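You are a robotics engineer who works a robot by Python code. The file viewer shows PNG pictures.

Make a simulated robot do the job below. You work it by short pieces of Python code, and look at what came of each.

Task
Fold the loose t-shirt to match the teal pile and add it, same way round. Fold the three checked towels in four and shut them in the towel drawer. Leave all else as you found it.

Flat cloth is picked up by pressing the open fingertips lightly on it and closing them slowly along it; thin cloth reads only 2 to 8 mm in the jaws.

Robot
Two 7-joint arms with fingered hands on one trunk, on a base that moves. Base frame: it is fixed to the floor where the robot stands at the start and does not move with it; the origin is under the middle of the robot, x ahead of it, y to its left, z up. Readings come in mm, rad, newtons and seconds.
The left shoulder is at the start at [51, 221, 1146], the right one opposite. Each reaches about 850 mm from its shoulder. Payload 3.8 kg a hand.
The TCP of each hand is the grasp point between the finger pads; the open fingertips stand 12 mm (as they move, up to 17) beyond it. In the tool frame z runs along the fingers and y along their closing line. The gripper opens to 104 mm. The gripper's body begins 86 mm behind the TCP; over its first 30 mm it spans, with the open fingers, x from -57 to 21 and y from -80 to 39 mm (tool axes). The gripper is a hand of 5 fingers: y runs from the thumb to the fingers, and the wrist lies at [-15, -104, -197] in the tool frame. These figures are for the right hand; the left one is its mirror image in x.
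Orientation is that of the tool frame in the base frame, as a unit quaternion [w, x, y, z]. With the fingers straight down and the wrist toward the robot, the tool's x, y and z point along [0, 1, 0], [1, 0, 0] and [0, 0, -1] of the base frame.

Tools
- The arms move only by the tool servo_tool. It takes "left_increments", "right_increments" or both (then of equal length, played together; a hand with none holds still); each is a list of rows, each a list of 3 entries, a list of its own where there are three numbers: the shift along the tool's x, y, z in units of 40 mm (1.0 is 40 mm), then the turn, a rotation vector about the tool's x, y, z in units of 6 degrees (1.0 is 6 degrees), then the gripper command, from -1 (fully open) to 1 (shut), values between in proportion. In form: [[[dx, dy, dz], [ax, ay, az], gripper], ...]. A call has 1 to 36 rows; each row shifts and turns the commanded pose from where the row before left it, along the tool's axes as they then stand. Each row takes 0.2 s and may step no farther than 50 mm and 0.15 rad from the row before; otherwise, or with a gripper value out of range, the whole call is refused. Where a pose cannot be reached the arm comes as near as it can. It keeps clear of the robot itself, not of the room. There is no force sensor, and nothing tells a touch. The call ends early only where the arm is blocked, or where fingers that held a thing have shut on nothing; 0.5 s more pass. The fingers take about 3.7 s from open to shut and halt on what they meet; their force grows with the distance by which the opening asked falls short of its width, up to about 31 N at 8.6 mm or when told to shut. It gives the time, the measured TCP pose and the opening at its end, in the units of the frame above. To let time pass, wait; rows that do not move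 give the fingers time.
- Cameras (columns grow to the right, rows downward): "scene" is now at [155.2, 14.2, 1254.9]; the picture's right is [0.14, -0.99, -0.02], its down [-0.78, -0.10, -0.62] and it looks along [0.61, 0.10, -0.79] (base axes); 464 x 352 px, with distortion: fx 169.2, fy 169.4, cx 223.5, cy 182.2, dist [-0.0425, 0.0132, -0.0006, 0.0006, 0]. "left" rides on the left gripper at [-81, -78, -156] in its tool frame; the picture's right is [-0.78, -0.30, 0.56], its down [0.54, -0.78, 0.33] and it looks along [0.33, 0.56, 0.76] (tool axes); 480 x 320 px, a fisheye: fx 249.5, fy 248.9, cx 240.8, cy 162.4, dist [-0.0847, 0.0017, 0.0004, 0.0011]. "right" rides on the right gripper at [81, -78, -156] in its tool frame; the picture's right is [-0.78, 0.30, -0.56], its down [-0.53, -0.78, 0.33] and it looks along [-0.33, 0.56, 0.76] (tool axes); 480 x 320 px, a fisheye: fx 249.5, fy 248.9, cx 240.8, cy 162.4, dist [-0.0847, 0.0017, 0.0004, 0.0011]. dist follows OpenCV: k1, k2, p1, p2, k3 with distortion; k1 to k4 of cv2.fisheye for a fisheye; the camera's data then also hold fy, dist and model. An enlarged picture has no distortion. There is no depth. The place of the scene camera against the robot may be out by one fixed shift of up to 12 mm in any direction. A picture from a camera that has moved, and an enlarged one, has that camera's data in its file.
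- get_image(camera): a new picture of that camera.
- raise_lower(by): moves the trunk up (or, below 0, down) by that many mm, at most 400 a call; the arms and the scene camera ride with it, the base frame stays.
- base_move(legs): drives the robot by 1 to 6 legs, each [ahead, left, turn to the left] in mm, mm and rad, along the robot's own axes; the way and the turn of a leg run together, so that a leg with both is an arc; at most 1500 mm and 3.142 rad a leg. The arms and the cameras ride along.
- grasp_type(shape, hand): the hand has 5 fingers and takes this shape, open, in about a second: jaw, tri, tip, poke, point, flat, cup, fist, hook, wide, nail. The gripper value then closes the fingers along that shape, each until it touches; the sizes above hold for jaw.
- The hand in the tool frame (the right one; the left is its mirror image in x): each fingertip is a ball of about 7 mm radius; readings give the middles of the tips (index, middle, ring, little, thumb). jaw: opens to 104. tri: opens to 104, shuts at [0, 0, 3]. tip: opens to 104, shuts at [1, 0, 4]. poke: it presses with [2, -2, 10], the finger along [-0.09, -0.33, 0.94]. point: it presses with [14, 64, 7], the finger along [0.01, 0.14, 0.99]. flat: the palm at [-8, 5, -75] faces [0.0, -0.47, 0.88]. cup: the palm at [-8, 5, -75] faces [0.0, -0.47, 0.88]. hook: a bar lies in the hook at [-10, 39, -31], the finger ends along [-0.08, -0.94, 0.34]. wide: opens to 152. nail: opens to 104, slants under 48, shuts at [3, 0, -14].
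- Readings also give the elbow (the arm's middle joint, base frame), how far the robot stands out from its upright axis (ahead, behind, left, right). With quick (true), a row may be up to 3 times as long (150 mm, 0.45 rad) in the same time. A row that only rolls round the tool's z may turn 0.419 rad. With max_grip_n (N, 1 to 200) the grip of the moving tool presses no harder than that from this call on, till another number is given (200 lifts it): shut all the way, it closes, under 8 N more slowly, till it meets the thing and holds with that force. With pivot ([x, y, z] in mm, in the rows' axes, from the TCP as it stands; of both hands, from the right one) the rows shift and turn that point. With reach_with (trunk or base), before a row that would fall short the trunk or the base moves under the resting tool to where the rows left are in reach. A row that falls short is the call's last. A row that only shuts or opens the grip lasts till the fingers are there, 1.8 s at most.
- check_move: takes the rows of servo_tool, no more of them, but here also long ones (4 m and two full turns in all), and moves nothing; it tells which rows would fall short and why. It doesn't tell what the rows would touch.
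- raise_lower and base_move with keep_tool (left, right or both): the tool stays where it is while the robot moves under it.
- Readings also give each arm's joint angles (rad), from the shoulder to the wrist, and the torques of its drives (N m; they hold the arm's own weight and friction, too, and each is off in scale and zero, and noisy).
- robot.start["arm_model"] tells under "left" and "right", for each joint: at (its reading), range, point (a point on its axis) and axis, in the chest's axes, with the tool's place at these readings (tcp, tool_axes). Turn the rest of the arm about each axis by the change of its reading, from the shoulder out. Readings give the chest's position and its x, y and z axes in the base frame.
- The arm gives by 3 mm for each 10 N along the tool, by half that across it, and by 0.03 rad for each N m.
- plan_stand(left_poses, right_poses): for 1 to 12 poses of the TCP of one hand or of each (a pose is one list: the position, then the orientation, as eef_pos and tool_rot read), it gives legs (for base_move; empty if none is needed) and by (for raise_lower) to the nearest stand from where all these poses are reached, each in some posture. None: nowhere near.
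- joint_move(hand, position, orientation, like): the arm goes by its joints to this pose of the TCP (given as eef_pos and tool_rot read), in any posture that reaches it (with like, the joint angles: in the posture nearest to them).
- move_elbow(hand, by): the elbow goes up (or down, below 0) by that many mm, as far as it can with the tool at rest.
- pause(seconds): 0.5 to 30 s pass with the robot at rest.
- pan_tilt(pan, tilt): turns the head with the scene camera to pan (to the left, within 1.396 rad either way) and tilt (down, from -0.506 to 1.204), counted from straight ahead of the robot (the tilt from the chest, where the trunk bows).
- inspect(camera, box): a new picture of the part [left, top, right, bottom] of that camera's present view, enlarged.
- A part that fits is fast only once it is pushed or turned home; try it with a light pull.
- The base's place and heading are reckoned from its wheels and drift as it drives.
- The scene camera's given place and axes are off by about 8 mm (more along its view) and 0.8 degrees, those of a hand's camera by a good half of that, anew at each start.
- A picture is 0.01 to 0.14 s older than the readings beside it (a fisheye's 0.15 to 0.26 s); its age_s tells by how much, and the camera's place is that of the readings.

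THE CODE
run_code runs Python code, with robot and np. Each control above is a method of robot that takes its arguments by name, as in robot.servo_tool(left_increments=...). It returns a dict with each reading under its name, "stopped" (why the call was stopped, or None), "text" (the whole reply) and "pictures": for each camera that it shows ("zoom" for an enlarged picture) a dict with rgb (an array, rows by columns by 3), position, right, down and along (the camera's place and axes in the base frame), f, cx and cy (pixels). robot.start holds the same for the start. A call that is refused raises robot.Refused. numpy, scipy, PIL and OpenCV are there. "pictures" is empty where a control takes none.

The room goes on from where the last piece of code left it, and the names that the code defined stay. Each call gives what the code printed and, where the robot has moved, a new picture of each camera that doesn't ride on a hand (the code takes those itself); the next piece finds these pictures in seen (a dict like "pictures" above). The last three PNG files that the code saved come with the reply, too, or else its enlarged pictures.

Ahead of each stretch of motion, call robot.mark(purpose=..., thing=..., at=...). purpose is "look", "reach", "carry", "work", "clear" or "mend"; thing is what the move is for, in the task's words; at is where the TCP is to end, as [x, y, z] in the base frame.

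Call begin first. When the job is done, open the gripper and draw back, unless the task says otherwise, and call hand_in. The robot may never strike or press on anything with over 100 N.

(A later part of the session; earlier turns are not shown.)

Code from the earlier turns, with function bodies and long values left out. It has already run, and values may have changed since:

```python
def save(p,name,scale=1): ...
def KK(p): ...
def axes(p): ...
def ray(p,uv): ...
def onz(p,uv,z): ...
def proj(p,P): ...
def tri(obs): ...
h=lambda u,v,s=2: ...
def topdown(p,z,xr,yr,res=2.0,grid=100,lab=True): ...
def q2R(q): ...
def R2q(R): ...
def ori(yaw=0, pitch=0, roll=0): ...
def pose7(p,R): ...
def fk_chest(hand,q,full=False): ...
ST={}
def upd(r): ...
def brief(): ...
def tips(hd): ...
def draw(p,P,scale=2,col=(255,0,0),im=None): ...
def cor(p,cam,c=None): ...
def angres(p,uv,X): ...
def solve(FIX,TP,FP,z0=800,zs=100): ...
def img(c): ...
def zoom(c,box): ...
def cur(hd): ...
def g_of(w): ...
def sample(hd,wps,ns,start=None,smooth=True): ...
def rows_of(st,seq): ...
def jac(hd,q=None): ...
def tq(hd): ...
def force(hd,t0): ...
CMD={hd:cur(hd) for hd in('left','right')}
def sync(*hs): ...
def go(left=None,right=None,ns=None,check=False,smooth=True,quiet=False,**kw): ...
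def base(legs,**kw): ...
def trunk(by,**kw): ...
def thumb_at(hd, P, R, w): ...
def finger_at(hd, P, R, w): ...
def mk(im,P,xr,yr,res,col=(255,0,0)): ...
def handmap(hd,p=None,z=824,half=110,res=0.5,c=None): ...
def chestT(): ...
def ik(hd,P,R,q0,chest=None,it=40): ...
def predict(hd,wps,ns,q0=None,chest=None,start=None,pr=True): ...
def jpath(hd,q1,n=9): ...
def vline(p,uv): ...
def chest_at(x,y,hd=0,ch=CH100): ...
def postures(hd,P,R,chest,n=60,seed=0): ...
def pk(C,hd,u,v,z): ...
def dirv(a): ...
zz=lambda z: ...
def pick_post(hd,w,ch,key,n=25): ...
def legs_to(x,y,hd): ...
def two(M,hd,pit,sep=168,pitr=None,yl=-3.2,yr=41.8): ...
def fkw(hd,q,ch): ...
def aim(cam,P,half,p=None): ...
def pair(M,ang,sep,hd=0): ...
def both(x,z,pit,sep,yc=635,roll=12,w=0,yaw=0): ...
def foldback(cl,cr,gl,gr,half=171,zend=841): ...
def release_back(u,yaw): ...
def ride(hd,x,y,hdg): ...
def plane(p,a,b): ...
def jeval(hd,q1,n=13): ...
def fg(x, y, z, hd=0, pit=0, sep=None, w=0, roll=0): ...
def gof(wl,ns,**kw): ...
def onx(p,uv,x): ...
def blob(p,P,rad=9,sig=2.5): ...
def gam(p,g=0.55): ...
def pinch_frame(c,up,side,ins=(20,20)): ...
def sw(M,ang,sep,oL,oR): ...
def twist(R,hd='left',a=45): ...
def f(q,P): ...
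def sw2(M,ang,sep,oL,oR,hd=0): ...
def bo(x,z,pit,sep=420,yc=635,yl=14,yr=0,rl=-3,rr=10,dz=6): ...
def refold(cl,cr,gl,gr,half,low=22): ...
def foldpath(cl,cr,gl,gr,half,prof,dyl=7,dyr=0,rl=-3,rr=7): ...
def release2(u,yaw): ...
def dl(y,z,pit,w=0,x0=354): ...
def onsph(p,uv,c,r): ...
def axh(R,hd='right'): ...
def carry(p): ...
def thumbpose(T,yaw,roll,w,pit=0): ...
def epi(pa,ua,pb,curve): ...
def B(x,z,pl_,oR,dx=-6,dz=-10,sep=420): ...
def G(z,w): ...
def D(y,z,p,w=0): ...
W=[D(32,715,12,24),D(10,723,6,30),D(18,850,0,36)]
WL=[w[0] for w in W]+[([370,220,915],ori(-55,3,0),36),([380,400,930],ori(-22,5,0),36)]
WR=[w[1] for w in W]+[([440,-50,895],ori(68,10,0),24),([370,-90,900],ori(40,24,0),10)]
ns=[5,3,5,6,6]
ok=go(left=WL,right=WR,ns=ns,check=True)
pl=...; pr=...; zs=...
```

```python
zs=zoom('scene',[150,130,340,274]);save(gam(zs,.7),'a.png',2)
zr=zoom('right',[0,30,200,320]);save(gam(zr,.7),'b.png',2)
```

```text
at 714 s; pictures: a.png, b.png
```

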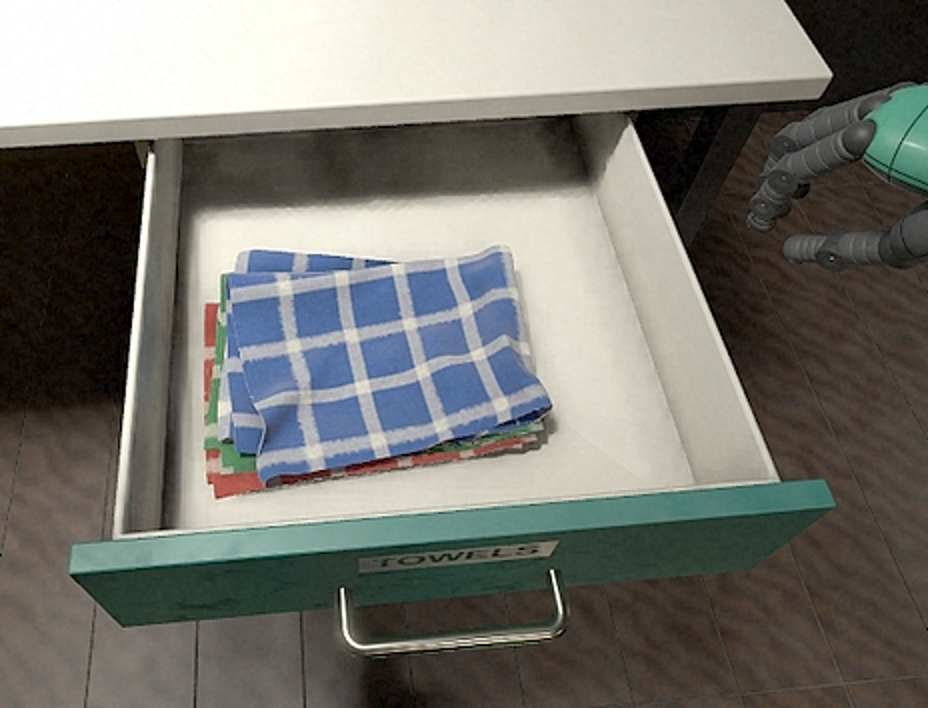

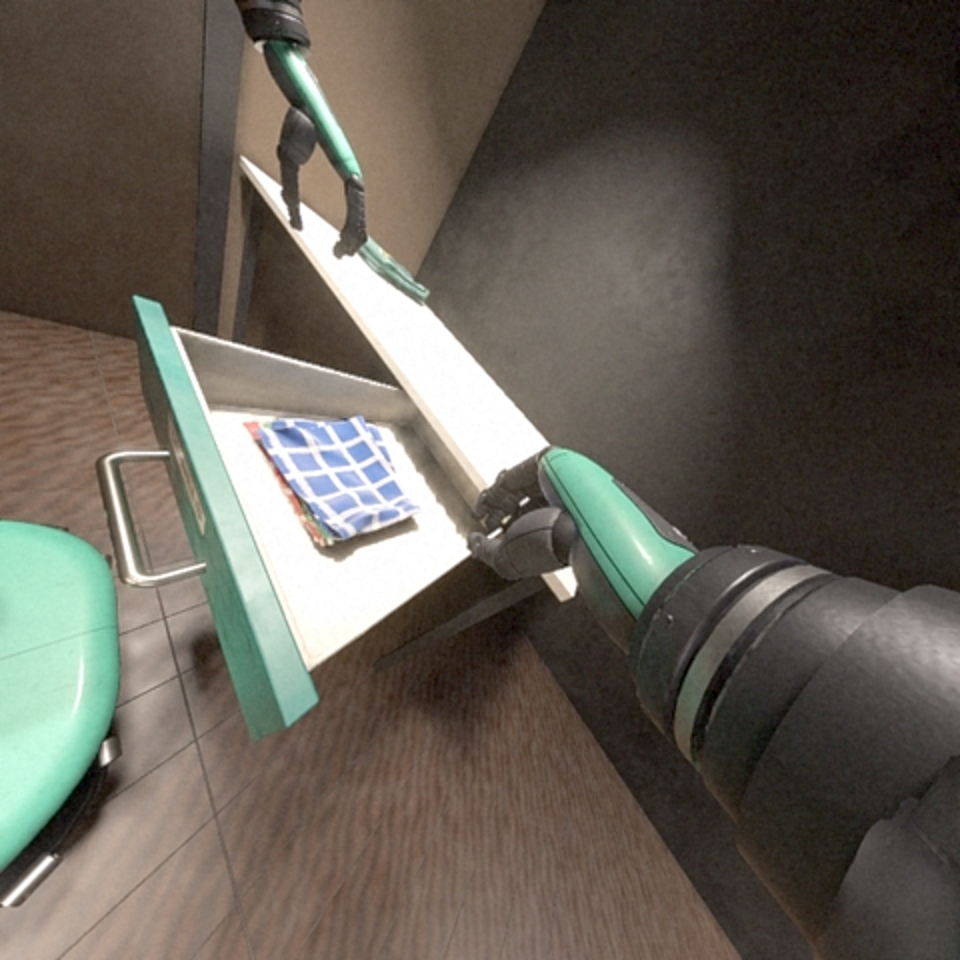

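```python
for n,a,b in(('TL',(70,574),(132,296)),('TLb',(73,544),(161,305)),('TR',(835,505),(285,728)),('TRb',(824,479),(320,702)),('BR',(762,568),(252,742)),('postL',(343,589),(168,456)),('postR',(553,571),(205,568)),('tabcorner',(832,74),(577,592)),('tabunder',(822,99),(562,603))):
    X,e=tri([(zs,h(*a)),(zr,h(*b))]);print(n,X.round(),e)
print(onz(zs,[h(0,125),h(400,100),h(832,74)],821).round())
```

```text
TL [229. 331. 781.] [5.7, 5.7]
TLb [247. 332. 781.] [6.4, 6.4]
TR [ 249. -122.  788.] [1.1, 1.1]
TRb [ 267. -123.  785.] [1.8, 1.8]
BR [ 245. -121.  676.] [3.3, 3.3]
postL [236. 174. 695.] [4.0, 4.0]
postR [242.  31. 697.] [3.1, 3.1]
tabcorner [ 592. -238.  825.] [3.8, 3.8]
tabunder [ 601. -249.  786.] [1.0, 1.0]
[[ 548.  430.  821.]
 [ 569.  121.  821.]
 [ 592. -237.  821.]]
at 714 s; pictures: none, as the robot has not moved
```

```python
ax=dirv(3.2);P0=np.array([228,0,724.])
WR=[([290,-62,858],ori(28,38,0),0),([218,-25,815],ori(17,50,0),0),([204,-4,755],ori(13,55,0),0),(P0-ax*12,ori(12,56,0),0)]
WP=[(P0+ax*30,ori(12,56,0),0),(P0+ax*180,ori(9,57,0),0),(P0+ax*315,ori(7,58,0),0)]
ns=[5,5,4,3];npu=[4,7,8]
predict('right',WR+WP,ns+npu);ok=go(right=WR+WP,ns=ns+npu,check=True)
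```

```text
right [290. -62. 858.] e 0 0.00 elb [-135. -314. 1104.] wr [ 117. -171.  949.] [ 1.88  2.05 -2.56  2.44  1.36  0.19 -0.5 ]
right [218. -25. 815.] e 0 0.00 elb [  26. -335. 1095.] wr [  13. -103.  862.] [ 1.21  1.4  -2.57  2.36  1.57  1.36 -0.87]
right [204.  -4. 755.] e 0 0.00 elb [  89. -285. 1010.] wr [ -8. -68. 783.] [ 0.94  0.99 -2.46  2.08  1.67  1.75 -0.89]
right [216.  -1. 724.] e 0 0.00 elb [  97. -266.  987.] wr [  2. -61. 748.] [ 0.87  0.89 -2.4   1.93  1.72  1.78 -0.84]
right [258.   2. 724.] e 0 0.00 elb [ 109. -266.  996.] wr [ 44. -59. 748.] [ 0.94  0.89 -2.36  1.92  1.79  1.69 -0.81]
right [408.  10. 724.] e 0 0.00 elb [ 154. -239. 1003.] wr [190. -39. 744.] [ 1.09  0.77 -2.19  1.7   2.03  1.46 -0.71]
right [543.  18. 724.] e 0 0.00 elb [ 194. -185.  997.] wr [323. -24. 740.] [ 1.14  0.56 -2.08  1.28  2.16  1.23 -0.57]
max step 24 mm 0.064 rad; every row is in reach
at 714 s; pictures: scene
```

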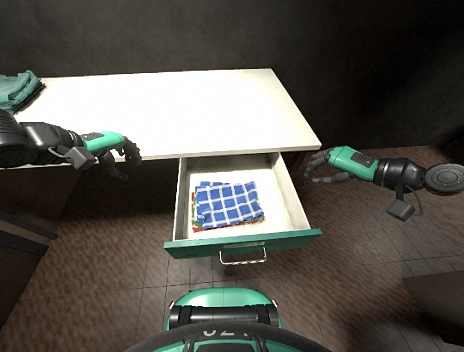

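```python
ch=chestT()
def pst(P,R,n=80):
    rng=np.random.default_rng(1);out=[]
    for i in range(n):
        q0=np.array([rng.uniform(-1,1.8),rng.uniform(0,1.5),rng.uniform(-2,1),rng.uniform(1,2.3),rng.uniform(-2,2.5),rng.uniform(-1.5,1.5),rng.uniform(-2,2)])
        q,e,a,pts=ik('right',P,R,q0,ch,60)
        if e<1 and a<.01 and q[1]<1.6: out.append((q,pts))
    out.sort(key=lambda o:o[1][3][0])
    for q,pts in out[::max(1,len(out)//10)]: print(q.round(2),'elb',pts[3].round())
    return out
o1=pst(P0-ax*20,ori(12,56,0));print();o2=pst(*cur('right'))
print(robot.check_move(right_increments=rows_of(*sample('right',WR,ns,start=CMD['right'])))['text'])
```

```text
[-0.87  0.01  0.03  1.93 -0.34  0.74  0.3 ] elb [-249.  -51.  970.]
[-0.87  0.14 -0.05  1.93 -0.12  0.71  0.13] elb [-247.  -86.  971.]
[-0.86  0.28 -0.13  1.93  0.13  0.71 -0.06] elb [-239. -123.  972.]
[-0.82 -0.34  0.25  1.93 -0.85  0.93  0.66] elb [-227.   45.  967.]
[-0.82  0.45 -0.25  1.93  0.43  0.76 -0.29] elb [-220. -168.  974.]
[-0.75  0.64 -0.4   1.93 -2.43 -0.85  2.64] elb [-189. -212.  976.]
[-0.6   0.83 -0.63  1.93  0.97  1.   -0.67] elb [-144. -252.  979.]
[-0.53  0.89 -0.74  1.93 -2.09 -1.06  2.43] elb [-125. -263.  980.]
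[-0.33  0.99 -0.99  1.93  1.19  1.19 -0.78] elb [ -87. -280.  981.]
[ 0.02  1.06 -1.4   1.93  1.35  1.36 -0.83] elb [ -35. -291.  983.]
[ 0.22  1.07 -1.63  1.93 -1.72 -1.44  2.3 ] elb [  -8. -292.  984.]

[-0.43  1.05  0.41  2.24  1.55 -0.67 -0.53] elb [ -70. -309. 1022.]
[-0.23  0.75  0.37  2.23 -1.75  0.97  2.57] elb [ -69. -256.  947.]
[-0.48  1.1   0.43  2.23 -1.56  0.62  2.61] elb [ -68. -315. 1036.]
[-0.49  1.12  0.43  2.23  1.59 -0.61 -0.53] elb [ -68. -317. 1040.]
[-0.56  1.17  0.47  2.23  1.63 -0.56 -0.53] elb [ -65. -323. 1055.]
[-0.82  1.31  0.66  2.23  1.75 -0.41 -0.57] elb [ -55. -336. 1097.]
[-0.99  1.35  0.8   2.23 -1.33  0.36  2.54] elb [ -50. -339. 1112.]
[-1.08  1.37  0.88  2.23  1.84 -0.34 -0.62] elb [ -48. -340. 1119.]
[-1.12  1.38  0.92  2.23  1.86 -0.33 -0.63] elb [ -47. -340. 1122.]
[-1.12  1.38  0.92  2.24  1.85 -0.33 -0.62] elb [ -47. -340. 1122.]
[-1.15  1.38  0.95  2.23  1.87 -0.32 -0.63] elb [ -47. -341. 1124.]
[-0.01  0.3   0.44  2.23 -1.97  1.4   2.44] elb [ -32. -147.  873.]
[ 0.01  0.25  0.46  2.23  1.14 -1.44 -0.73] elb [ -26. -133.  868.]
[ 0.33 -0.25  0.68  2.23  0.77 -1.88 -1.03] elb [ 61.   4. 871.]
every row is in reach
right fingertips at the last pose, as now bent (base frame): [[224.0, 9.0, 732.0], [228.0, -7.0, 733.0], [228.0, -24.0, 736.0], [223.0, -41.0, 744.0], [211.0, 0.0, 712.0]]
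at 714 s; pictures: scene
```

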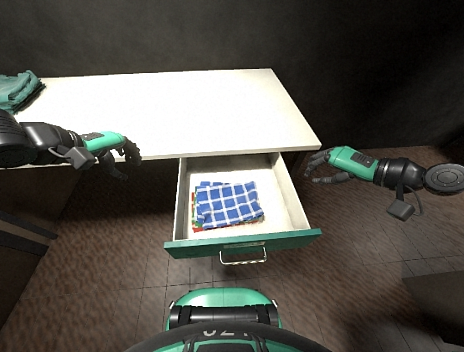

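```python
for P,o in(([195,-30,800],(14,52,0)),([190,-20,770],(13,55,0)),([200,-40,830],(16,48,0))):
    for q0 in([0.35,1.15,-1.7,2.2,1.5,1.3,-.85],[0.8,1.15,-2.1,2.2,1.6,1.4,-.85]):
        q,e,a,pts=ik('right',P,ori(*o),q0);print(P,q.round(2),round(e,1),np.round(jeval('right',q)));jpath('right',q,7)
```

```text
[195, -30, 800] [ 0.31  1.4  -1.74  2.28  1.44  1.38 -0.87] 0.1 [ 63. 778. 256.]
[369. -88. 901.] lowtip 894.0 elb [ -40. -342. 1144.] wr [ 244. -212. 1039.]
[365. -77. 859.] lowtip 851.0 elb [ -25. -343. 1143.] wr [ 224. -194.  987.]
[349. -63. 825.] lowtip 817.0 elb [ -12. -343. 1136.] wr [ 193. -175.  940.]
[322. -48. 802.] lowtip 792.0 elb [  -3. -342. 1123.] wr [ 152. -156.  899.]
[285. -35. 790.] lowtip 780.0 elb [   1. -340. 1107.] wr [ 102. -137.  868.]
[243. -28. 790.] lowtip 779.0 elb [  -2. -336. 1088.] wr [  46. -117.  847.]
[195. -30. 800.] lowtip 789.0 elb [ -12. -332. 1070.] wr [-15. -98. 839.]
[195, -30, 800] [ 0.75  1.36 -2.2   2.28  1.49  1.46 -0.88] 0.1 [ 64. 779. 257.]
[369. -88. 901.] lowtip 894.0 elb [ -40. -342. 1144.] wr [ 244. -212. 1039.]
[367. -74. 860.] lowtip 851.0 elb [ -24. -343. 1140.] wr [ 224. -192.  985.]
[351. -59. 826.] lowtip 817.0 elb [ -10. -343. 1133.] wr [ 193. -172.  937.]
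[324. -45. 803.] lowtip 793.0 elb [   2. -341. 1121.] wr [ 151. -152.  897.]
[287. -34. 791.] lowtip 780.0 elb [  10. -339. 1106.] wr [ 101. -133.  866.]
[243. -28. 790.] lowtip 779.0 elb [  14. -335. 1089.] wr [  45. -115.  846.]
[195. -30. 800.] lowtip 789.0 elb [  13. -331. 1070.] wr [-15. -98. 839.]
[190, -20, 770] [ 0.28  1.25 -1.74  2.13  1.41  1.46 -0.87] 0.1 [ 73. 752. 287.]
[369. -88. 901.] lowtip 894.0 elb [ -40. -342. 1144.] wr [ 244. -212. 1039.]
[372. -79. 855.] lowtip 847.0 elb [ -18. -343. 1141.] wr [ 230. -194.  983.]
[360. -64. 816.] lowtip 807.0 elb [   0. -342. 1128.] wr [ 202. -175.  929.]
[334. -47. 786.] lowtip 776.0 elb [  12. -339. 1108.] wr [ 162. -155.  880.]
[295. -31. 768.] lowtip 758.0 elb [  16. -334. 1083.] wr [ 109. -132.  840.]
[247. -21. 763.] lowtip 752.0 elb [   9. -327. 1055.] wr [  47. -109.  811.]
[190. -20. 770.] lowtip 758.0 elb [  -9. -318. 1030.] wr [-22. -84. 798.]
[190, -20, 770] [ 0.67  1.19 -2.18  2.13  1.5   1.59 -0.88] 0.2 [ 75. 752. 289.]
[369. -88. 901.] lowtip 894.0 elb [ -40. -342. 1144.] wr [ 244. -212. 1039.]
[374. -74. 855.] lowtip 847.0 elb [ -16. -343. 1138.] wr [ 230. -191.  980.]
[363. -59. 816.] lowtip 807.0 elb [   5. -341. 1126.] wr [ 201. -170.  925.]
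[336. -44. 786.] lowtip 776.0 elb [  21. -338. 1107.] wr [ 160. -148.  876.]
[297. -30. 769.] lowtip 758.0 elb [  32. -331. 1083.] wr [ 107. -126.  837.]
[247. -21. 763.] lowtip 752.0 elb [  36. -323. 1057.] wr [  45. -105.  810.]
[190. -20. 770.] lowtip 758.0 elb [  32. -313. 1028.] wr [-22. -84. 798.]
[200, -40, 830] [ 0.35  1.58 -1.73  2.43  1.48  1.26 -0.85] 0.0 [ 54. 802. 227.]
[369. -88. 901.] lowtip 894.0 elb [ -40. -342. 1144.] wr [ 244. -212. 1039.]
[358. -77. 864.] lowtip 856.0 elb [ -33. -343. 1146.] wr [ 218. -195.  993.]
[337. -65. 836.] lowtip 827.0 elb [ -27. -343. 1145.] wr [ 184. -178.  953.]
[309. -53. 818.] lowtip 809.0 elb [ -22. -343. 1142.] wr [ 143. -162.  922.]
[275. -43. 812.] lowtip 802.0 elb [ -18. -343. 1136.] wr [  96. -145.  899.]
[238. -38. 816.] lowtip 806.0 elb [ -18. -342. 1129.] wr [  47. -129.  886.]
[200. -40. 830.] lowtip 819.0 elb [ -20. -342. 1122.] wr [  -4. -114.  884.]
[200, -40, 830] [ 0.83  1.58 -2.21  2.43  1.48  1.25 -0.85] 0.0 [ 55. 802. 227.]
[369. -88. 901.] lowtip 894.0 elb [ -40. -342. 1144.] wr [ 244. -212. 1039.]
[358. -76. 864.] lowtip 856.0 elb [ -34. -343. 1143.] wr [ 218. -194.  992.]
[337. -63. 836.] lowtip 827.0 elb [ -29. -343. 1141.] wr [ 183. -177.  952.]
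[309. -52. 819.] lowtip 809.0 elb [ -25. -343. 1137.] wr [ 142. -160.  920.]
[275. -43. 812.] lowtip 802.0 elb [ -22. -343. 1132.] wr [  95. -144.  898.]
[238. -38. 817.] lowtip 806.0 elb [ -21. -342. 1127.] wr [  46. -128.  886.]
[200. -40. 830.] lowtip 819.0 elb [ -21. -342. 1121.] wr [  -4. -114.  884.]
at 714 s; pictures: none, as the robot has not moved
```

```python
WR=[([292,-84,858],ori(30,38,0),0),([210,-62,815],ori(19,50,0),0),([200,-20,755],ori(14,55,0),0),(P0-ax*18,ori(12,56,0),0)]
ns=[6,6,4,3]
if go(right=WR,ns=ns,check=True):
    robot.mark(purpose='reach',thing='towel drawer',at=[228,0,724])
    go(right=WR,ns=ns);brief();print(tips('right').round())
    ps=img('scene');zs=zoom('scene',[190,190,380,334]);save(gam(zs,.7),'a.png',2);pr=img('right');save(gam(pr,.7),'b.png',2)
```

```text
max step 21 mm 0.050 rad; right hand would fall short: row 6, 7, 8, 9, 10, 11, 12, 13, 14, 15, 16, 17, 18, 19 (row 6: joint 3, 5 at its end (1 is at the shoulder); short by 4.0 mm and 0.017 rad; another posture of the arm reaches the last pose; with reach_with the robot looks for a place from which the rows are in reach)
at 714 s; pictures: scene
```

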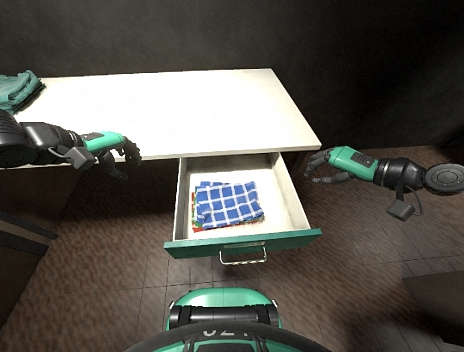

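```python
for P,o in(([300,-62,850],(19,52,0)),([270,-55,840],(18,52,0))):
    for q0 in([0.5,1.3,-1.4,2.2,1.7,1.0,-.8],[0.9,1.3,-1.8,2.2,1.7,1.0,-.8]):
        q,e,a,pts=ik('right',P,ori(*o),q0);print(P,q.round(2),round(e,1),np.round(jeval('right',q)));jpath('right',q,6)
        W=[([212,-30,812],ori(15,54,0),0),([202,-8,755],ori(13,55,0),0),(P0-ax*18,ori(12,56,0),0)]
        predict('right',W+WP,[4,4,3]+npu,q0=q,start=(np.array(P,float),ori(*o)))
```

```text
[300, -62, 850] [ 0.43  1.6  -1.45  2.33  1.59  1.03 -0.66] 0.0 [ 33. 834. 117.]
[369. -88. 901.] lowtip 894.0 elb [ -40. -342. 1144.] wr [ 244. -212. 1039.]
[370. -84. 876.] lowtip 868.0 elb [ -32. -343. 1148.] wr [ 225. -200. 1001.]
[364. -78. 858.] lowtip 849.0 elb [ -25. -343. 1148.] wr [ 201. -187.  966.]
[349. -70. 847.] lowtip 837.0 elb [ -18. -343. 1145.] wr [ 171. -174.  935.]
[328. -64. 845.] lowtip 834.0 elb [ -13. -343. 1139.] wr [ 136. -161.  909.]
[300. -62. 850.] lowtip 839.0 elb [ -12. -343. 1131.] wr [  97. -148.  889.]
right [212. -30. 812.] e 0 0.00 elb [ -14. -334. 1076.] wr [   2. -102.  843.] [ 0.26  1.42 -1.63  2.29  1.43  1.34 -0.85]
right [202.  -8. 755.] e 0 0.00 elb [ -11. -309. 1012.] wr [-10. -72. 783.] [ 0.22  1.18 -1.64  2.07  1.42  1.42 -0.87]
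right [210.  -1. 724.] e 0 0.00 elb [  -8. -292.  983.] wr [ -4. -62. 748.] [ 0.22  1.07 -1.63  1.93  1.43  1.44 -0.84]
right [258.   2. 724.] e 0 0.00 elb [   6. -289.  981.] wr [ 44. -59. 748.] [ 0.3   1.05 -1.58  1.92  1.5   1.34 -0.83]
right [408.  10. 724.] e 0 0.00 elb [  59. -256.  955.] wr [190. -39. 744.] [ 0.51  0.87 -1.44  1.7   1.69  1.11 -0.82]
right [543.  18. 724.] e 0 0.00 elb [ 124. -196.  937.] wr [323. -24. 740.] [ 0.71  0.61 -1.37  1.28  1.73  0.93 -0.71]
[300, -62, 850] [ 0.85  1.6  -1.86  2.33  1.58  1.01 -0.66] 0.0 [ 33. 834. 116.]
[369. -88. 901.] lowtip 894.0 elb [ -40. -342. 1144.] wr [ 244. -212. 1039.]
[370. -82. 876.] lowtip 868.0 elb [ -33. -343. 1145.] wr [ 225. -199. 1000.]
[364. -76. 858.] lowtip 849.0 elb [ -27. -343. 1143.] wr [ 200. -186.  965.]
[349. -70. 847.] lowtip 837.0 elb [ -22. -343. 1140.] wr [ 170. -173.  934.]
[327. -64. 845.] lowtip 834.0 elb [ -18. -343. 1136.] wr [ 136. -160.  909.]
[300. -62. 850.] lowtip 839.0 elb [ -15. -343. 1130.] wr [  97. -148.  889.]
right [212. -30. 812.] e 0 0.00 elb [   5. -333. 1077.] wr [   2. -102.  843.] [ 0.66  1.4  -2.05  2.29  1.47  1.4  -0.85]
right [202.  -8. 755.] e 0 0.00 elb [  29. -305. 1012.] wr [-10. -72. 783.] [ 0.58  1.14 -2.04  2.07  1.52  1.55 -0.89]
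right [210.  -1. 724.] e 0 0.00 elb [  38. -286.  985.] wr [ -4. -62. 748.] [ 0.55  1.03 -2.02  1.93  1.55  1.59 -0.86]
right [258.   2. 724.] e 0 0.00 elb [  53. -285.  988.] wr [ 44. -59. 748.] [ 0.63  1.02 -1.97  1.92  1.63  1.5  -0.83]
right [408.  10. 724.] e 0 0.00 elb [ 104. -255.  978.] wr [190. -39. 744.] [ 0.8   0.86 -1.81  1.7   1.85  1.28 -0.78]
right [543.  18. 724.] e 0 0.00 elb [ 158. -198.  966.] wr [323. -24. 740.] [ 0.93  0.62 -1.72  1.28  1.94  1.08 -0.66]
[270, -55, 840] [ 0.37  1.58 -1.5   2.35  1.54  1.12 -0.71] 0.0 [ 40. 822. 151.]
[369. -88. 901.] lowtip 894.0 elb [ -40. -342. 1144.] wr [ 244. -212. 1039.]
[367. -82. 870.] lowtip 862.0 elb [ -32. -343. 1147.] wr [ 222. -197.  996.]
[355. -73. 848.] lowtip 838.0 elb [ -23. -343. 1146.] wr [ 192. -182.  956.]
[333. -64. 835.] lowtip 825.0 elb [ -17. -343. 1142.] wr [ 156. -167.  923.]
[305. -56. 833.] lowtip 822.0 elb [ -13. -343. 1134.] wr [ 113. -152.  897.]
[270. -55. 840.] lowtip 829.0 elb [ -13. -342. 1124.] wr [  66. -137.  879.]
right [212. -30. 812.] e 0 0.00 elb [ -14. -334. 1076.] wr [   2. -102.  843.] [ 0.25  1.42 -1.62  2.29  1.43  1.34 -0.85]
right [202.  -8. 755.] e 0 0.00 elb [ -12. -309. 1012.] wr [-10. -72. 783.] [ 0.21  1.18 -1.63  2.07  1.42  1.41 -0.87]
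right [210.  -1. 724.] e 0 0.00 elb [  -9. -292.  983.] wr [ -4. -62. 748.] [ 0.21  1.07 -1.62  1.93  1.42  1.43 -0.84]
right [258.   2. 724.] e 0 0.00 elb [   5. -289.  980.] wr [ 44. -59. 748.] [ 0.29  1.05 -1.57  1.92  1.5   1.34 -0.83]
right [408.  10. 724.] e 0 0.00 elb [  58. -256.  954.] wr [190. -39. 744.] [ 0.5   0.87 -1.43  1.7   1.69  1.11 -0.82]
right [543.  18. 724.] e 0 0.00 elb [ 123. -196.  937.] wr [323. -24. 740.] [ 0.7   0.61 -1.37  1.28  1.73  0.92 -0.71]
[270, -55, 840] [ 0.78  1.58 -1.91  2.35  1.54  1.11 -0.71] 0.0 [ 40. 822. 151.]
[369. -88. 901.] lowtip 894.0 elb [ -40. -342. 1144.] wr [ 244. -212. 1039.]
[367. -80. 870.] lowtip 862.0 elb [ -33. -343. 1144.] wr [ 222. -197.  994.]
[355. -72. 848.] lowtip 838.0 elb [ -26. -343. 1142.] wr [ 192. -181.  955.]
[333. -63. 835.] lowtip 825.0 elb [ -20. -343. 1138.] wr [ 155. -166.  922.]
[305. -57. 833.] lowtip 822.0 elb [ -16. -343. 1132.] wr [ 112. -152.  896.]
[270. -55. 840.] lowtip 829.0 elb [ -14. -342. 1124.] wr [  66. -137.  879.]
right [212. -30. 812.] e 0 0.00 elb [   4. -333. 1077.] wr [   2. -102.  843.] [ 0.65  1.4  -2.03  2.29  1.47  1.4  -0.85]
right [202.  -8. 755.] e 0 0.00 elb [  28. -305. 1012.] wr [-10. -72. 783.] [ 0.57  1.14 -2.03  2.07  1.51  1.55 -0.89]
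right [210.  -1. 724.] e 0 0.00 elb [  37. -287.  985.] wr [ -4. -62. 748.] [ 0.54  1.03 -2.01  1.93  1.55  1.59 -0.86]
right [258.   2. 724.] e 0 0.00 elb [  51. -285.  987.] wr [ 44. -59. 748.] [ 0.62  1.02 -1.96  1.92  1.62  1.49 -0.83]
right [408.  10. 724.] e 0 0.00 elb [ 103. -255.  977.] wr [190. -39. 744.] [ 0.79  0.86 -1.8   1.7   1.85  1.28 -0.78]
right [543.  18. 724.] e 0 0.00 elb [ 158. -198.  965.] wr [323. -24. 740.] [ 0.92  0.62 -1.71  1.28  1.94  1.07 -0.66]
at 714 s; pictures: none, as the robot has not moved
```

```python
robot.mark(purpose='reach',thing='towel drawer',at=[228,0,724])
q,e,a,pts=ik('right',[270,-55,842],ori(18,52,0),[0.5,1.3,-1.4,2.2,1.7,1.0,-.8])
r=upd(robot.joint_move(hand='right',position=[270,-55,842],orientation=[float(x) for x in R2q(ori(18,52,0))],like=[float(x) for x in q]));sync();print(r.get('stopped'));brief()
W=[([213,-32,816],ori(15,54,0),0),([203,-9,757],ori(13,55,0),0),(P0-ax*16,ori(12,56,0),0)]
ns=[4,4,3]
if go(right=W+WP,ns=ns+npu,check=True):
    go(right=W,ns=ns);brief();print(tips('right').round())
    ps=img('scene');zs=zoom('scene',[190,190,380,334]);save(gam(zs,.7),'a.png',2);pr=img('right');save(gam(pr,.7),'b.png',2)
```

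```text
None
left [379.2 401.7 929.7] ypr [-22.1   5.1  -0.2] w 34.3 elb [29.9, 683.0, 1143.1] q [1.25, 1.546, -1.223, 2.36, 1.094, -0.853, 0.604]
right [270.4 -54.8 842.4] ypr [17.9 52.  -0.1] w 9.8 elb [-14.0, -342.0, 1127.0] q [0.482, 1.59, -1.609, 2.358, 1.545, 1.114, -0.716]
t 716.4 base [-65.6, 172.0, -0.011] chest [-53.1, 172.1, 1154.7] [0.9903, -0.0147, -0.138] trunk [-228.0, 228.0] out [500.0, 380.0, 580.0, 580.0]
max step 24 mm 0.015 rad; every row is in reach
right at [211.9  -1.2 723.7] err [-0.1 -0.3 -0.3] ang 0.004 w 0.0
left [379.3 401.7 929.5] ypr [-22.1   5.1  -0.2] w 34.3 elb [29.9, 683.0, 1143.1] q [1.25, 1.546, -1.223, 2.36, 1.094, -0.853, 0.604]
right [211.9  -1.2 723.7] ypr [11.6 56.   0.3] w 0.0 elb [3.2, -291.3, 984.0] q [0.309, 1.063, -1.726, 1.932, 1.461, 1.471, -0.846]
t 719.0 base [-65.6, 172.0, -0.012] chest [-52.9, 172.1, 1154.7] [0.9903, -0.0147, -0.1382] trunk [-227.0, 229.0] out [500.0, 380.0, 580.0, 530.0]
[[215.   6. 723.]
 [219. -12. 723.]
 [219. -28. 726.]
 [214. -44. 736.]
 [211.  -3. 717.]]
at 720 s; pictures: scene, a.png, b.png
```

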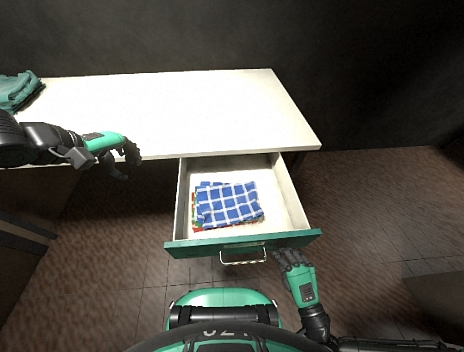

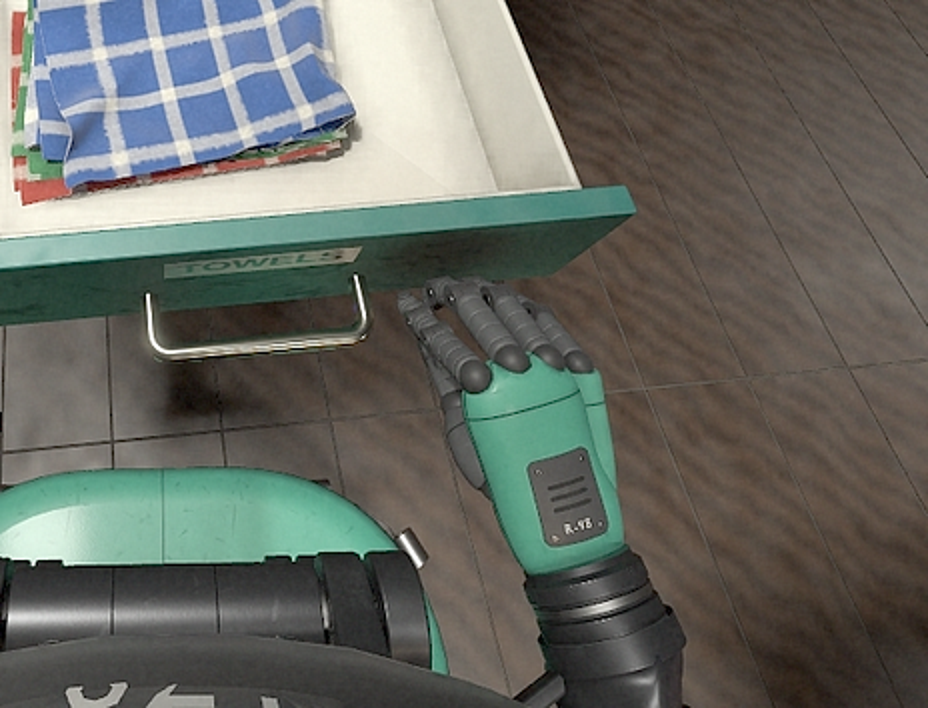

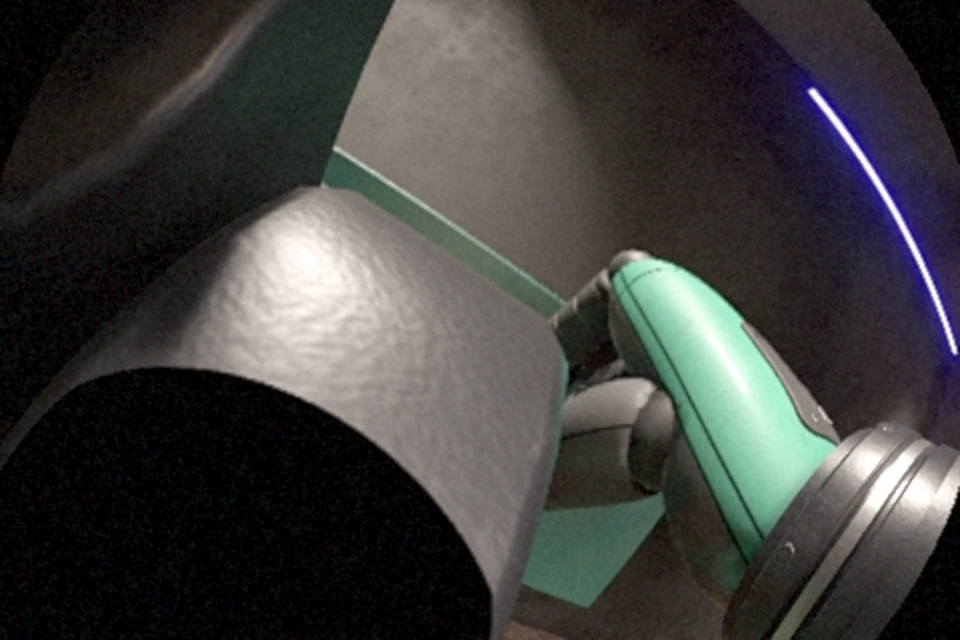

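```python
c=np.array(pr['position']);print('cam',c.round())
print('motion dir in picture',(proj(pr,[c+ax*500])*2).round())
for u in((565,370),(550,320),(520,580),(330,188),(200,240),(490,580),(400,440),(170,368)):
    print(u,ray(pr,h(*u))[0].round(2))
for z in(650,700,750): print(z,onz(zs,[h(420,560),h(428,650),h(330,552)],z).round().tolist())
```

```text
cam [ 26.  45. 750.]
motion dir in picture [[397. 287.]]
(565, 370) [ 0.95 -0.31  0.05]
(550, 320) [ 0.97 -0.23  0.12]
(520, 580) [ 0.82 -0.45 -0.35]
(330, 188) [0.96 0.28 0.09]
(200, 240) [ 0.89  0.44 -0.14]
(490, 580) [ 0.83 -0.4  -0.38]
(400, 440) [ 0.96 -0.12 -0.25]
(170, 368) [ 0.86  0.35 -0.38]
650 [[82.0, 10.0, 650.0], [40.0, 14.0, 650.0], [88.0, 65.0, 650.0]]
700 [[83.0, 23.0, 700.0], [44.0, 27.0, 700.0], [88.0, 73.0, 700.0]]
750 [[83.0, 36.0, 750.0], [48.0, 40.0, 750.0], [88.0, 82.0, 750.0]]
at 720 s; pictures: none, as the robot has not moved
```

```python
P0=np.array([230,-38,724.])
W=[([212,-36,724],ori(16,56,0),0),(P0+ax*2,ori(16,56,0),0),(P0+ax*80,ori(15,56,0),0),(P0+ax*210,ori(11,57,0),0),(P0+ax*320,ori(8,58,0),0)]
ns=[4,3,6,7,8]
for p,R,w in sample('right',W,ns,start=CMD['right'])[1][:14]: print((p+R@[81,-78,-156]).round(),end=' ')
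if go(right=W,ns=ns,check=True):
    robot.mark(purpose='work',thing='towel drawer',at=[578,-19,724])
    go(right=W,ns=ns);brief();print(tips('right').round())
    ps=img('scene');zs=zoom('scene',[165,110,335,239]);save(gam(zs,.6),'a.png',2);pr=img('right');pl=img('left');save(np.vstack([gam(pl,.6),gam(pr,.6)]),'b.png',2)
```

```text
[ 25.  26. 747.] [ 25.  12. 747.] [ 24.   1. 747.] [ 23.  -6. 747.] [ 27.  -7. 747.] [ 34.  -7. 747.] [ 43.  -8. 747.] [ 53.  -7. 747.] [ 65.  -6. 747.] [ 78.  -5. 747.] [ 92.  -3. 747.] [107.  -2. 747.] [122.  -0. 747.] [139.   3. 746.] max step 20 mm 0.017 rad; every row is in reach
right at [544.5 -19.8 724.3] err [-5.   0.3  0.3] ang 0.007 w 0.0
left [378.3 402.  930.5] ypr [-22.1   5.1  -0.2] w 34.3 elb [29.8, 683.0, 1141.8] q [1.251, 1.546, -1.222, 2.36, 1.098, -0.855, 0.602]
right [544.5 -19.8 724.3] ypr [ 7.8 58.2  0.5] w 0.0 elb [126.9, -215.9, 954.0] q [0.77, 0.695, -1.461, 1.269, 1.717, 0.93, -0.579]
t 727.9 base [-65.6, 172.0, -0.012] chest [-54.1, 172.3, 1154.0] [0.9904, -0.0147, -0.1378] trunk [-227.0, 229.0] out [620.0, 380.0, 580.0, 450.0]
[[547. -14. 723.]
 [547. -30. 722.]
 [550. -46. 726.]
 [543. -63. 736.]
 [542. -21. 716.]]
at 728 s; pictures: scene, a.png, b.png
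```

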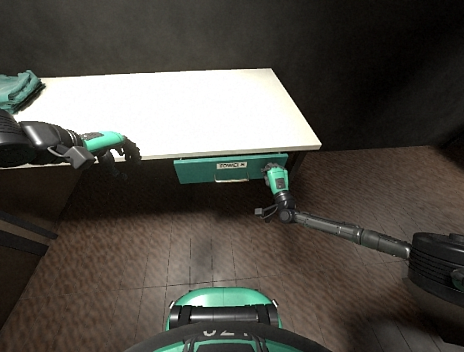

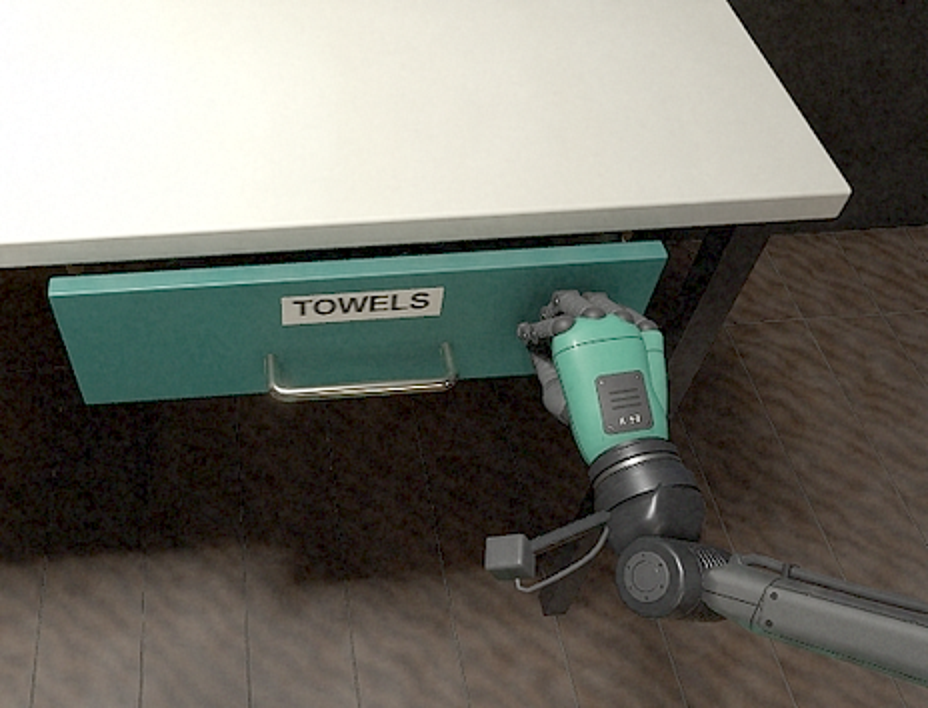

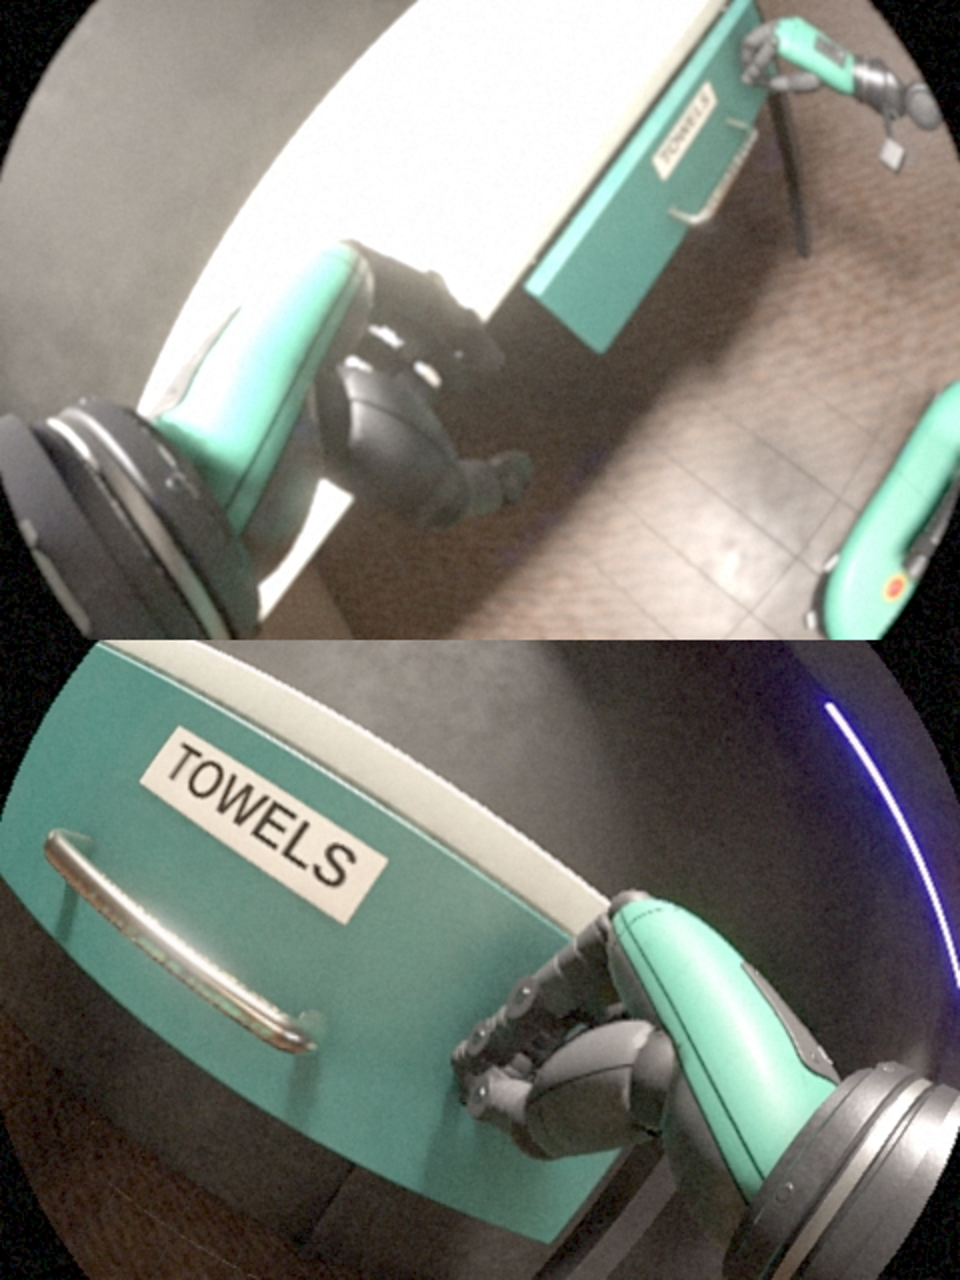

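```python
F=onz(zs,[h(49,294),h(668,257)],785);T=onz(zs,[h(0,243),h(420,217),h(851,191)],821);print(F.round(),T.round())
for f in F: print('front minus table edge',round(f[0]-np.interp(-f[1],-T[:,1],T[:,0]),1))
print(tri([(zs,h(49,294)),(pl,h(543,300))]))
print(ST.keys())
print([ (k,ST[k]) for k in ST if 'torq' in k])
```

```text
[[ 536.  346.  785.]
 [ 563. -106.  785.]] [[ 551.  373.  821.]
 [ 571.   81.  821.]
 [ 591. -237.  821.]]
front minus table edge -16.6
front minus table edge -20.0
(array([528.69 , 345.643, 783.894]), [6.1, 6.1])
dict_keys(['stopped', 'time', 'left_eef_pos', 'left_tool_rot', 'left_grip_width', 'left_shape', 'left_fingertips', 'left_joint angles', 'left_joint torques', 'left_elbow', 'right_eef_pos', 'right_tool_rot', 'right_grip_width', 'right_shape', 'right_fingertips', 'right_joint angles', 'right_joint torques', 'right_elbow', 'trunk travel left (down, up)', 'robot x, y, heading', 'stands out', 'chest position', 'chest axes', 'head pan, tilt', 'arm_model', "left joints allow a turn about the tool's z of", "right joints allow a turn about the tool's z of", 'stopped in row 22 (right hand)'])
[('left_joint torques', [10.0, 4.56, 10.91, 0.18, -0.49, 0.71, -0.08]), ('right_joint torques', [12.19, 3.71, 10.26, 0.88, -0.33, 1.27, -0.05])]
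at 728 s; pictures: none, as the robot has not moved
```

```python
x0=cur('right')[0][0]
for s,n in((352,8),(358,2),(364,2)):
    go(right=[(P0+ax*s,ori(8,58,0),0)],ns=[n])
    e=(CMD['right'][0]-cur('right')[0])@ax
    print(s,'moved',round(cur('right')[0][0]-x0,1),'lag',round(e,1),ST['right_joint torques'],tips('right')[:3,0].round(1),ST['robot x, y, heading'],ST['chest position'])
    if e>8.5 or ST['stopped']: break
ps=img('scene');zs=zoom('scene',[165,110,335,239]);save(gam(zs,.6),'a.png',2);pr=img('right');pl=img('left');save(np.vstack([gam(pl,.6),gam(pr,.6)]),'b.png',2)
```

```text
right at [573.1 -18.6 724.7] err [-8.4 -0.2  0.7] ang 0.009 w 0.0
352 moved 28.6 lag 8.4 [13.21, 2.46, 10.48, 1.11, 0.03, 0.53, -0.2] [575.2 574.8 577.6] [-65.8, 172.0, -0.012] [-55.9, 172.0, 1154.1]
right at [574.8 -18.1 726.2] err [-12.6  -0.1   2.2] ang 0.010 w 0.0
358 moved 30.3 lag 12.6 [15.27, 2.34, 12.37, 0.07, 0.67, 0.12, -0.11] [574.4 574.5 578.3] [-65.8, 172.0, -0.012] [-57.6, 171.9, 1154.2]
at 731 s; pictures: scene, a.png, b.png
```

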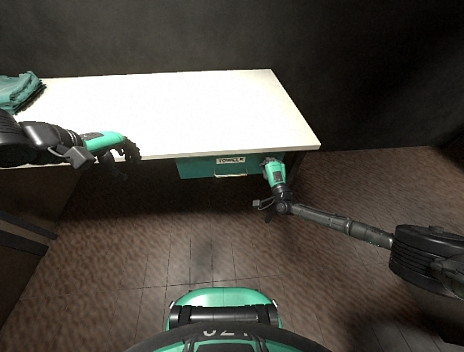

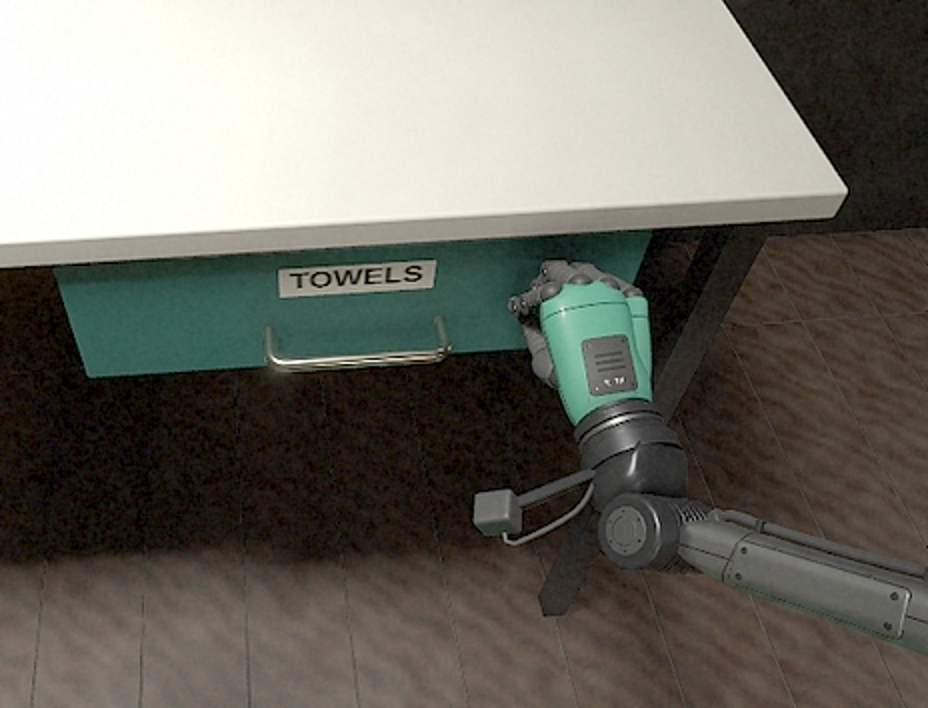

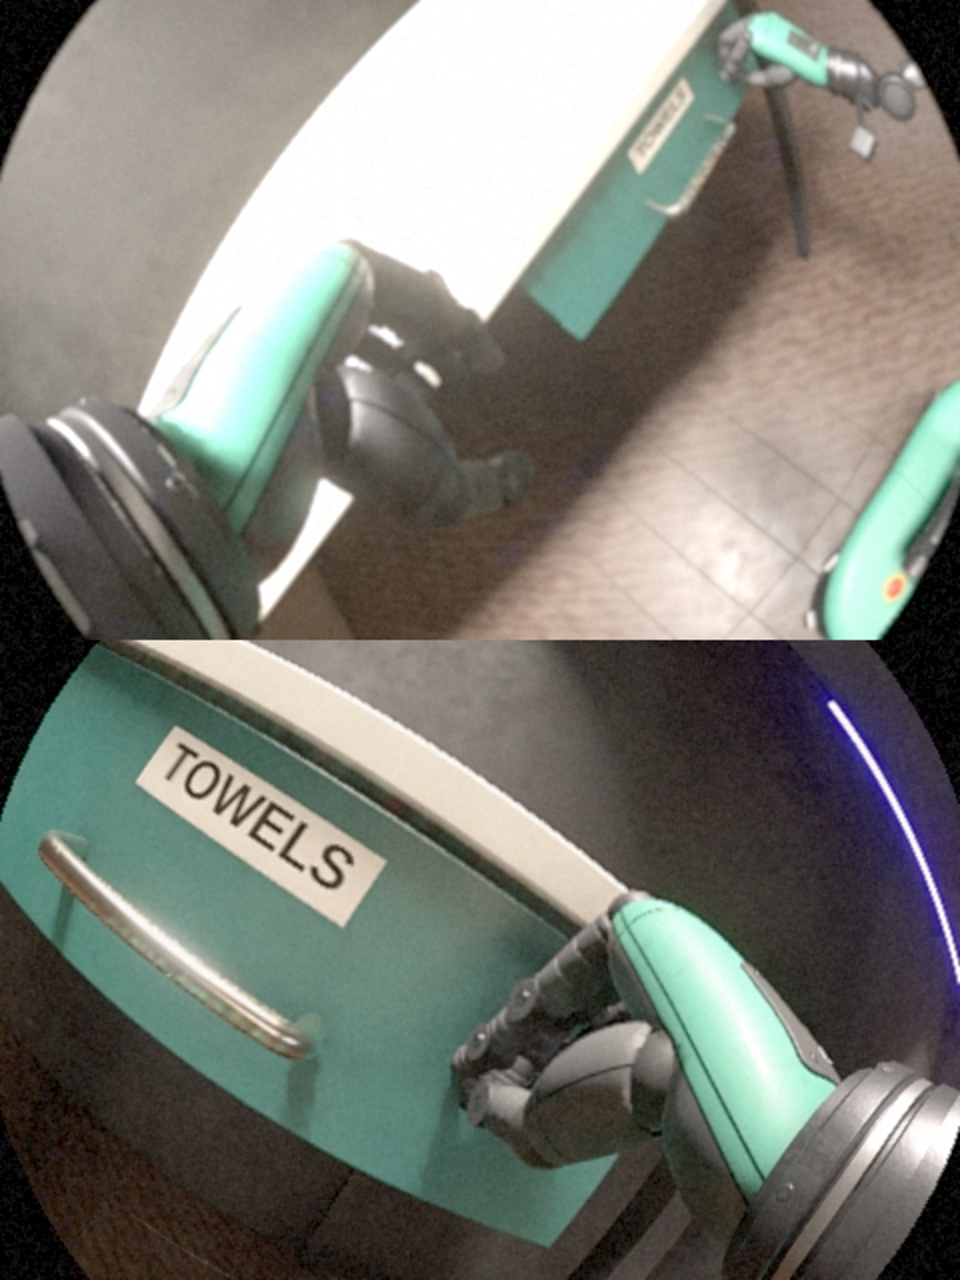

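```python
W=[(P0+ax*310,ori(8,58,0),0),([470,-40,750],ori(8,55,0),30),([425,-70,800],ori(8,50,0),60)]
ns=[3,5,6]
WL=[(CMD['left'][0],CMD['left'][1],42),(CMD['left'][0],CMD['left'][1],54),(CMD['left'][0],CMD['left'][1],60)]
predict('right',W,ns)
if go(left=WL,right=W,ns=ns,check=True):
    robot.mark(purpose='clear',thing='towel drawer',at=[425,-70,800])
    go(left=WL,right=W,ns=ns);brief()
    ps=img('scene');zs=zoom('scene',[165,110,335,239]);save(gam(zs,.6),'a.png',2);pr=img('right');pl=img('left');save(np.vstack([gam(pl,.6),gam(pr,.6)]),'b.png',2)
    zp=zoom('scene',[0,55,80,125]);save(gam(zp,.7),'c.png',2)
```

```text
right [540. -21. 724.] e 0 0.00 elb [ 120. -216.  953.] wr [321. -66. 740.] [ 0.75  0.69 -1.44  1.27  1.71  0.92 -0.59]
right [470. -40. 750.] e 0 0.00 elb [  76. -272.  984.] wr [253. -86. 778.] [ 0.66  0.95 -1.43  1.66  1.81  0.96 -0.75]
right [425. -70. 800.] e 0 0.00 elb [  40. -317. 1043.] wr [ 211. -115.  847.] [ 0.65  1.23 -1.42  2.    1.97  0.92 -0.86]
max step 17 mm 0.015 rad; every row is in reach
left at [379.  401.8 929.9] err [-0.2  0.1  0.2] ang 0.000 w 59.0
right at [424.1 -69.8 799.8] err [-0.9  0.2 -0.2] ang 0.001 w 58.8
left [379.  401.8 929.9] ypr [-22.1   5.1  -0.2] w 59.0 elb [29.9, 683.1, 1143.1] q [1.251, 1.546, -1.222, 2.36, 1.098, -0.853, 0.602]
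right [424.1 -69.8 799.8] ypr [ 8.1 50.   0. ] w 58.8 elb [43.0, -318.0, 1046.0] q [0.654, 1.244, -1.426, 2.011, 1.963, 0.934, -0.86]
t 734.1 base [-65.6, 172.0, -0.011] chest [-53.1, 171.9, 1154.6] [0.9903, -0.0146, -0.1384] trunk [-227.0, 229.0] out [530.0, 380.0, 580.0, 560.0]
at 734 s; pictures: scene, a.png, b.png, c.png
```

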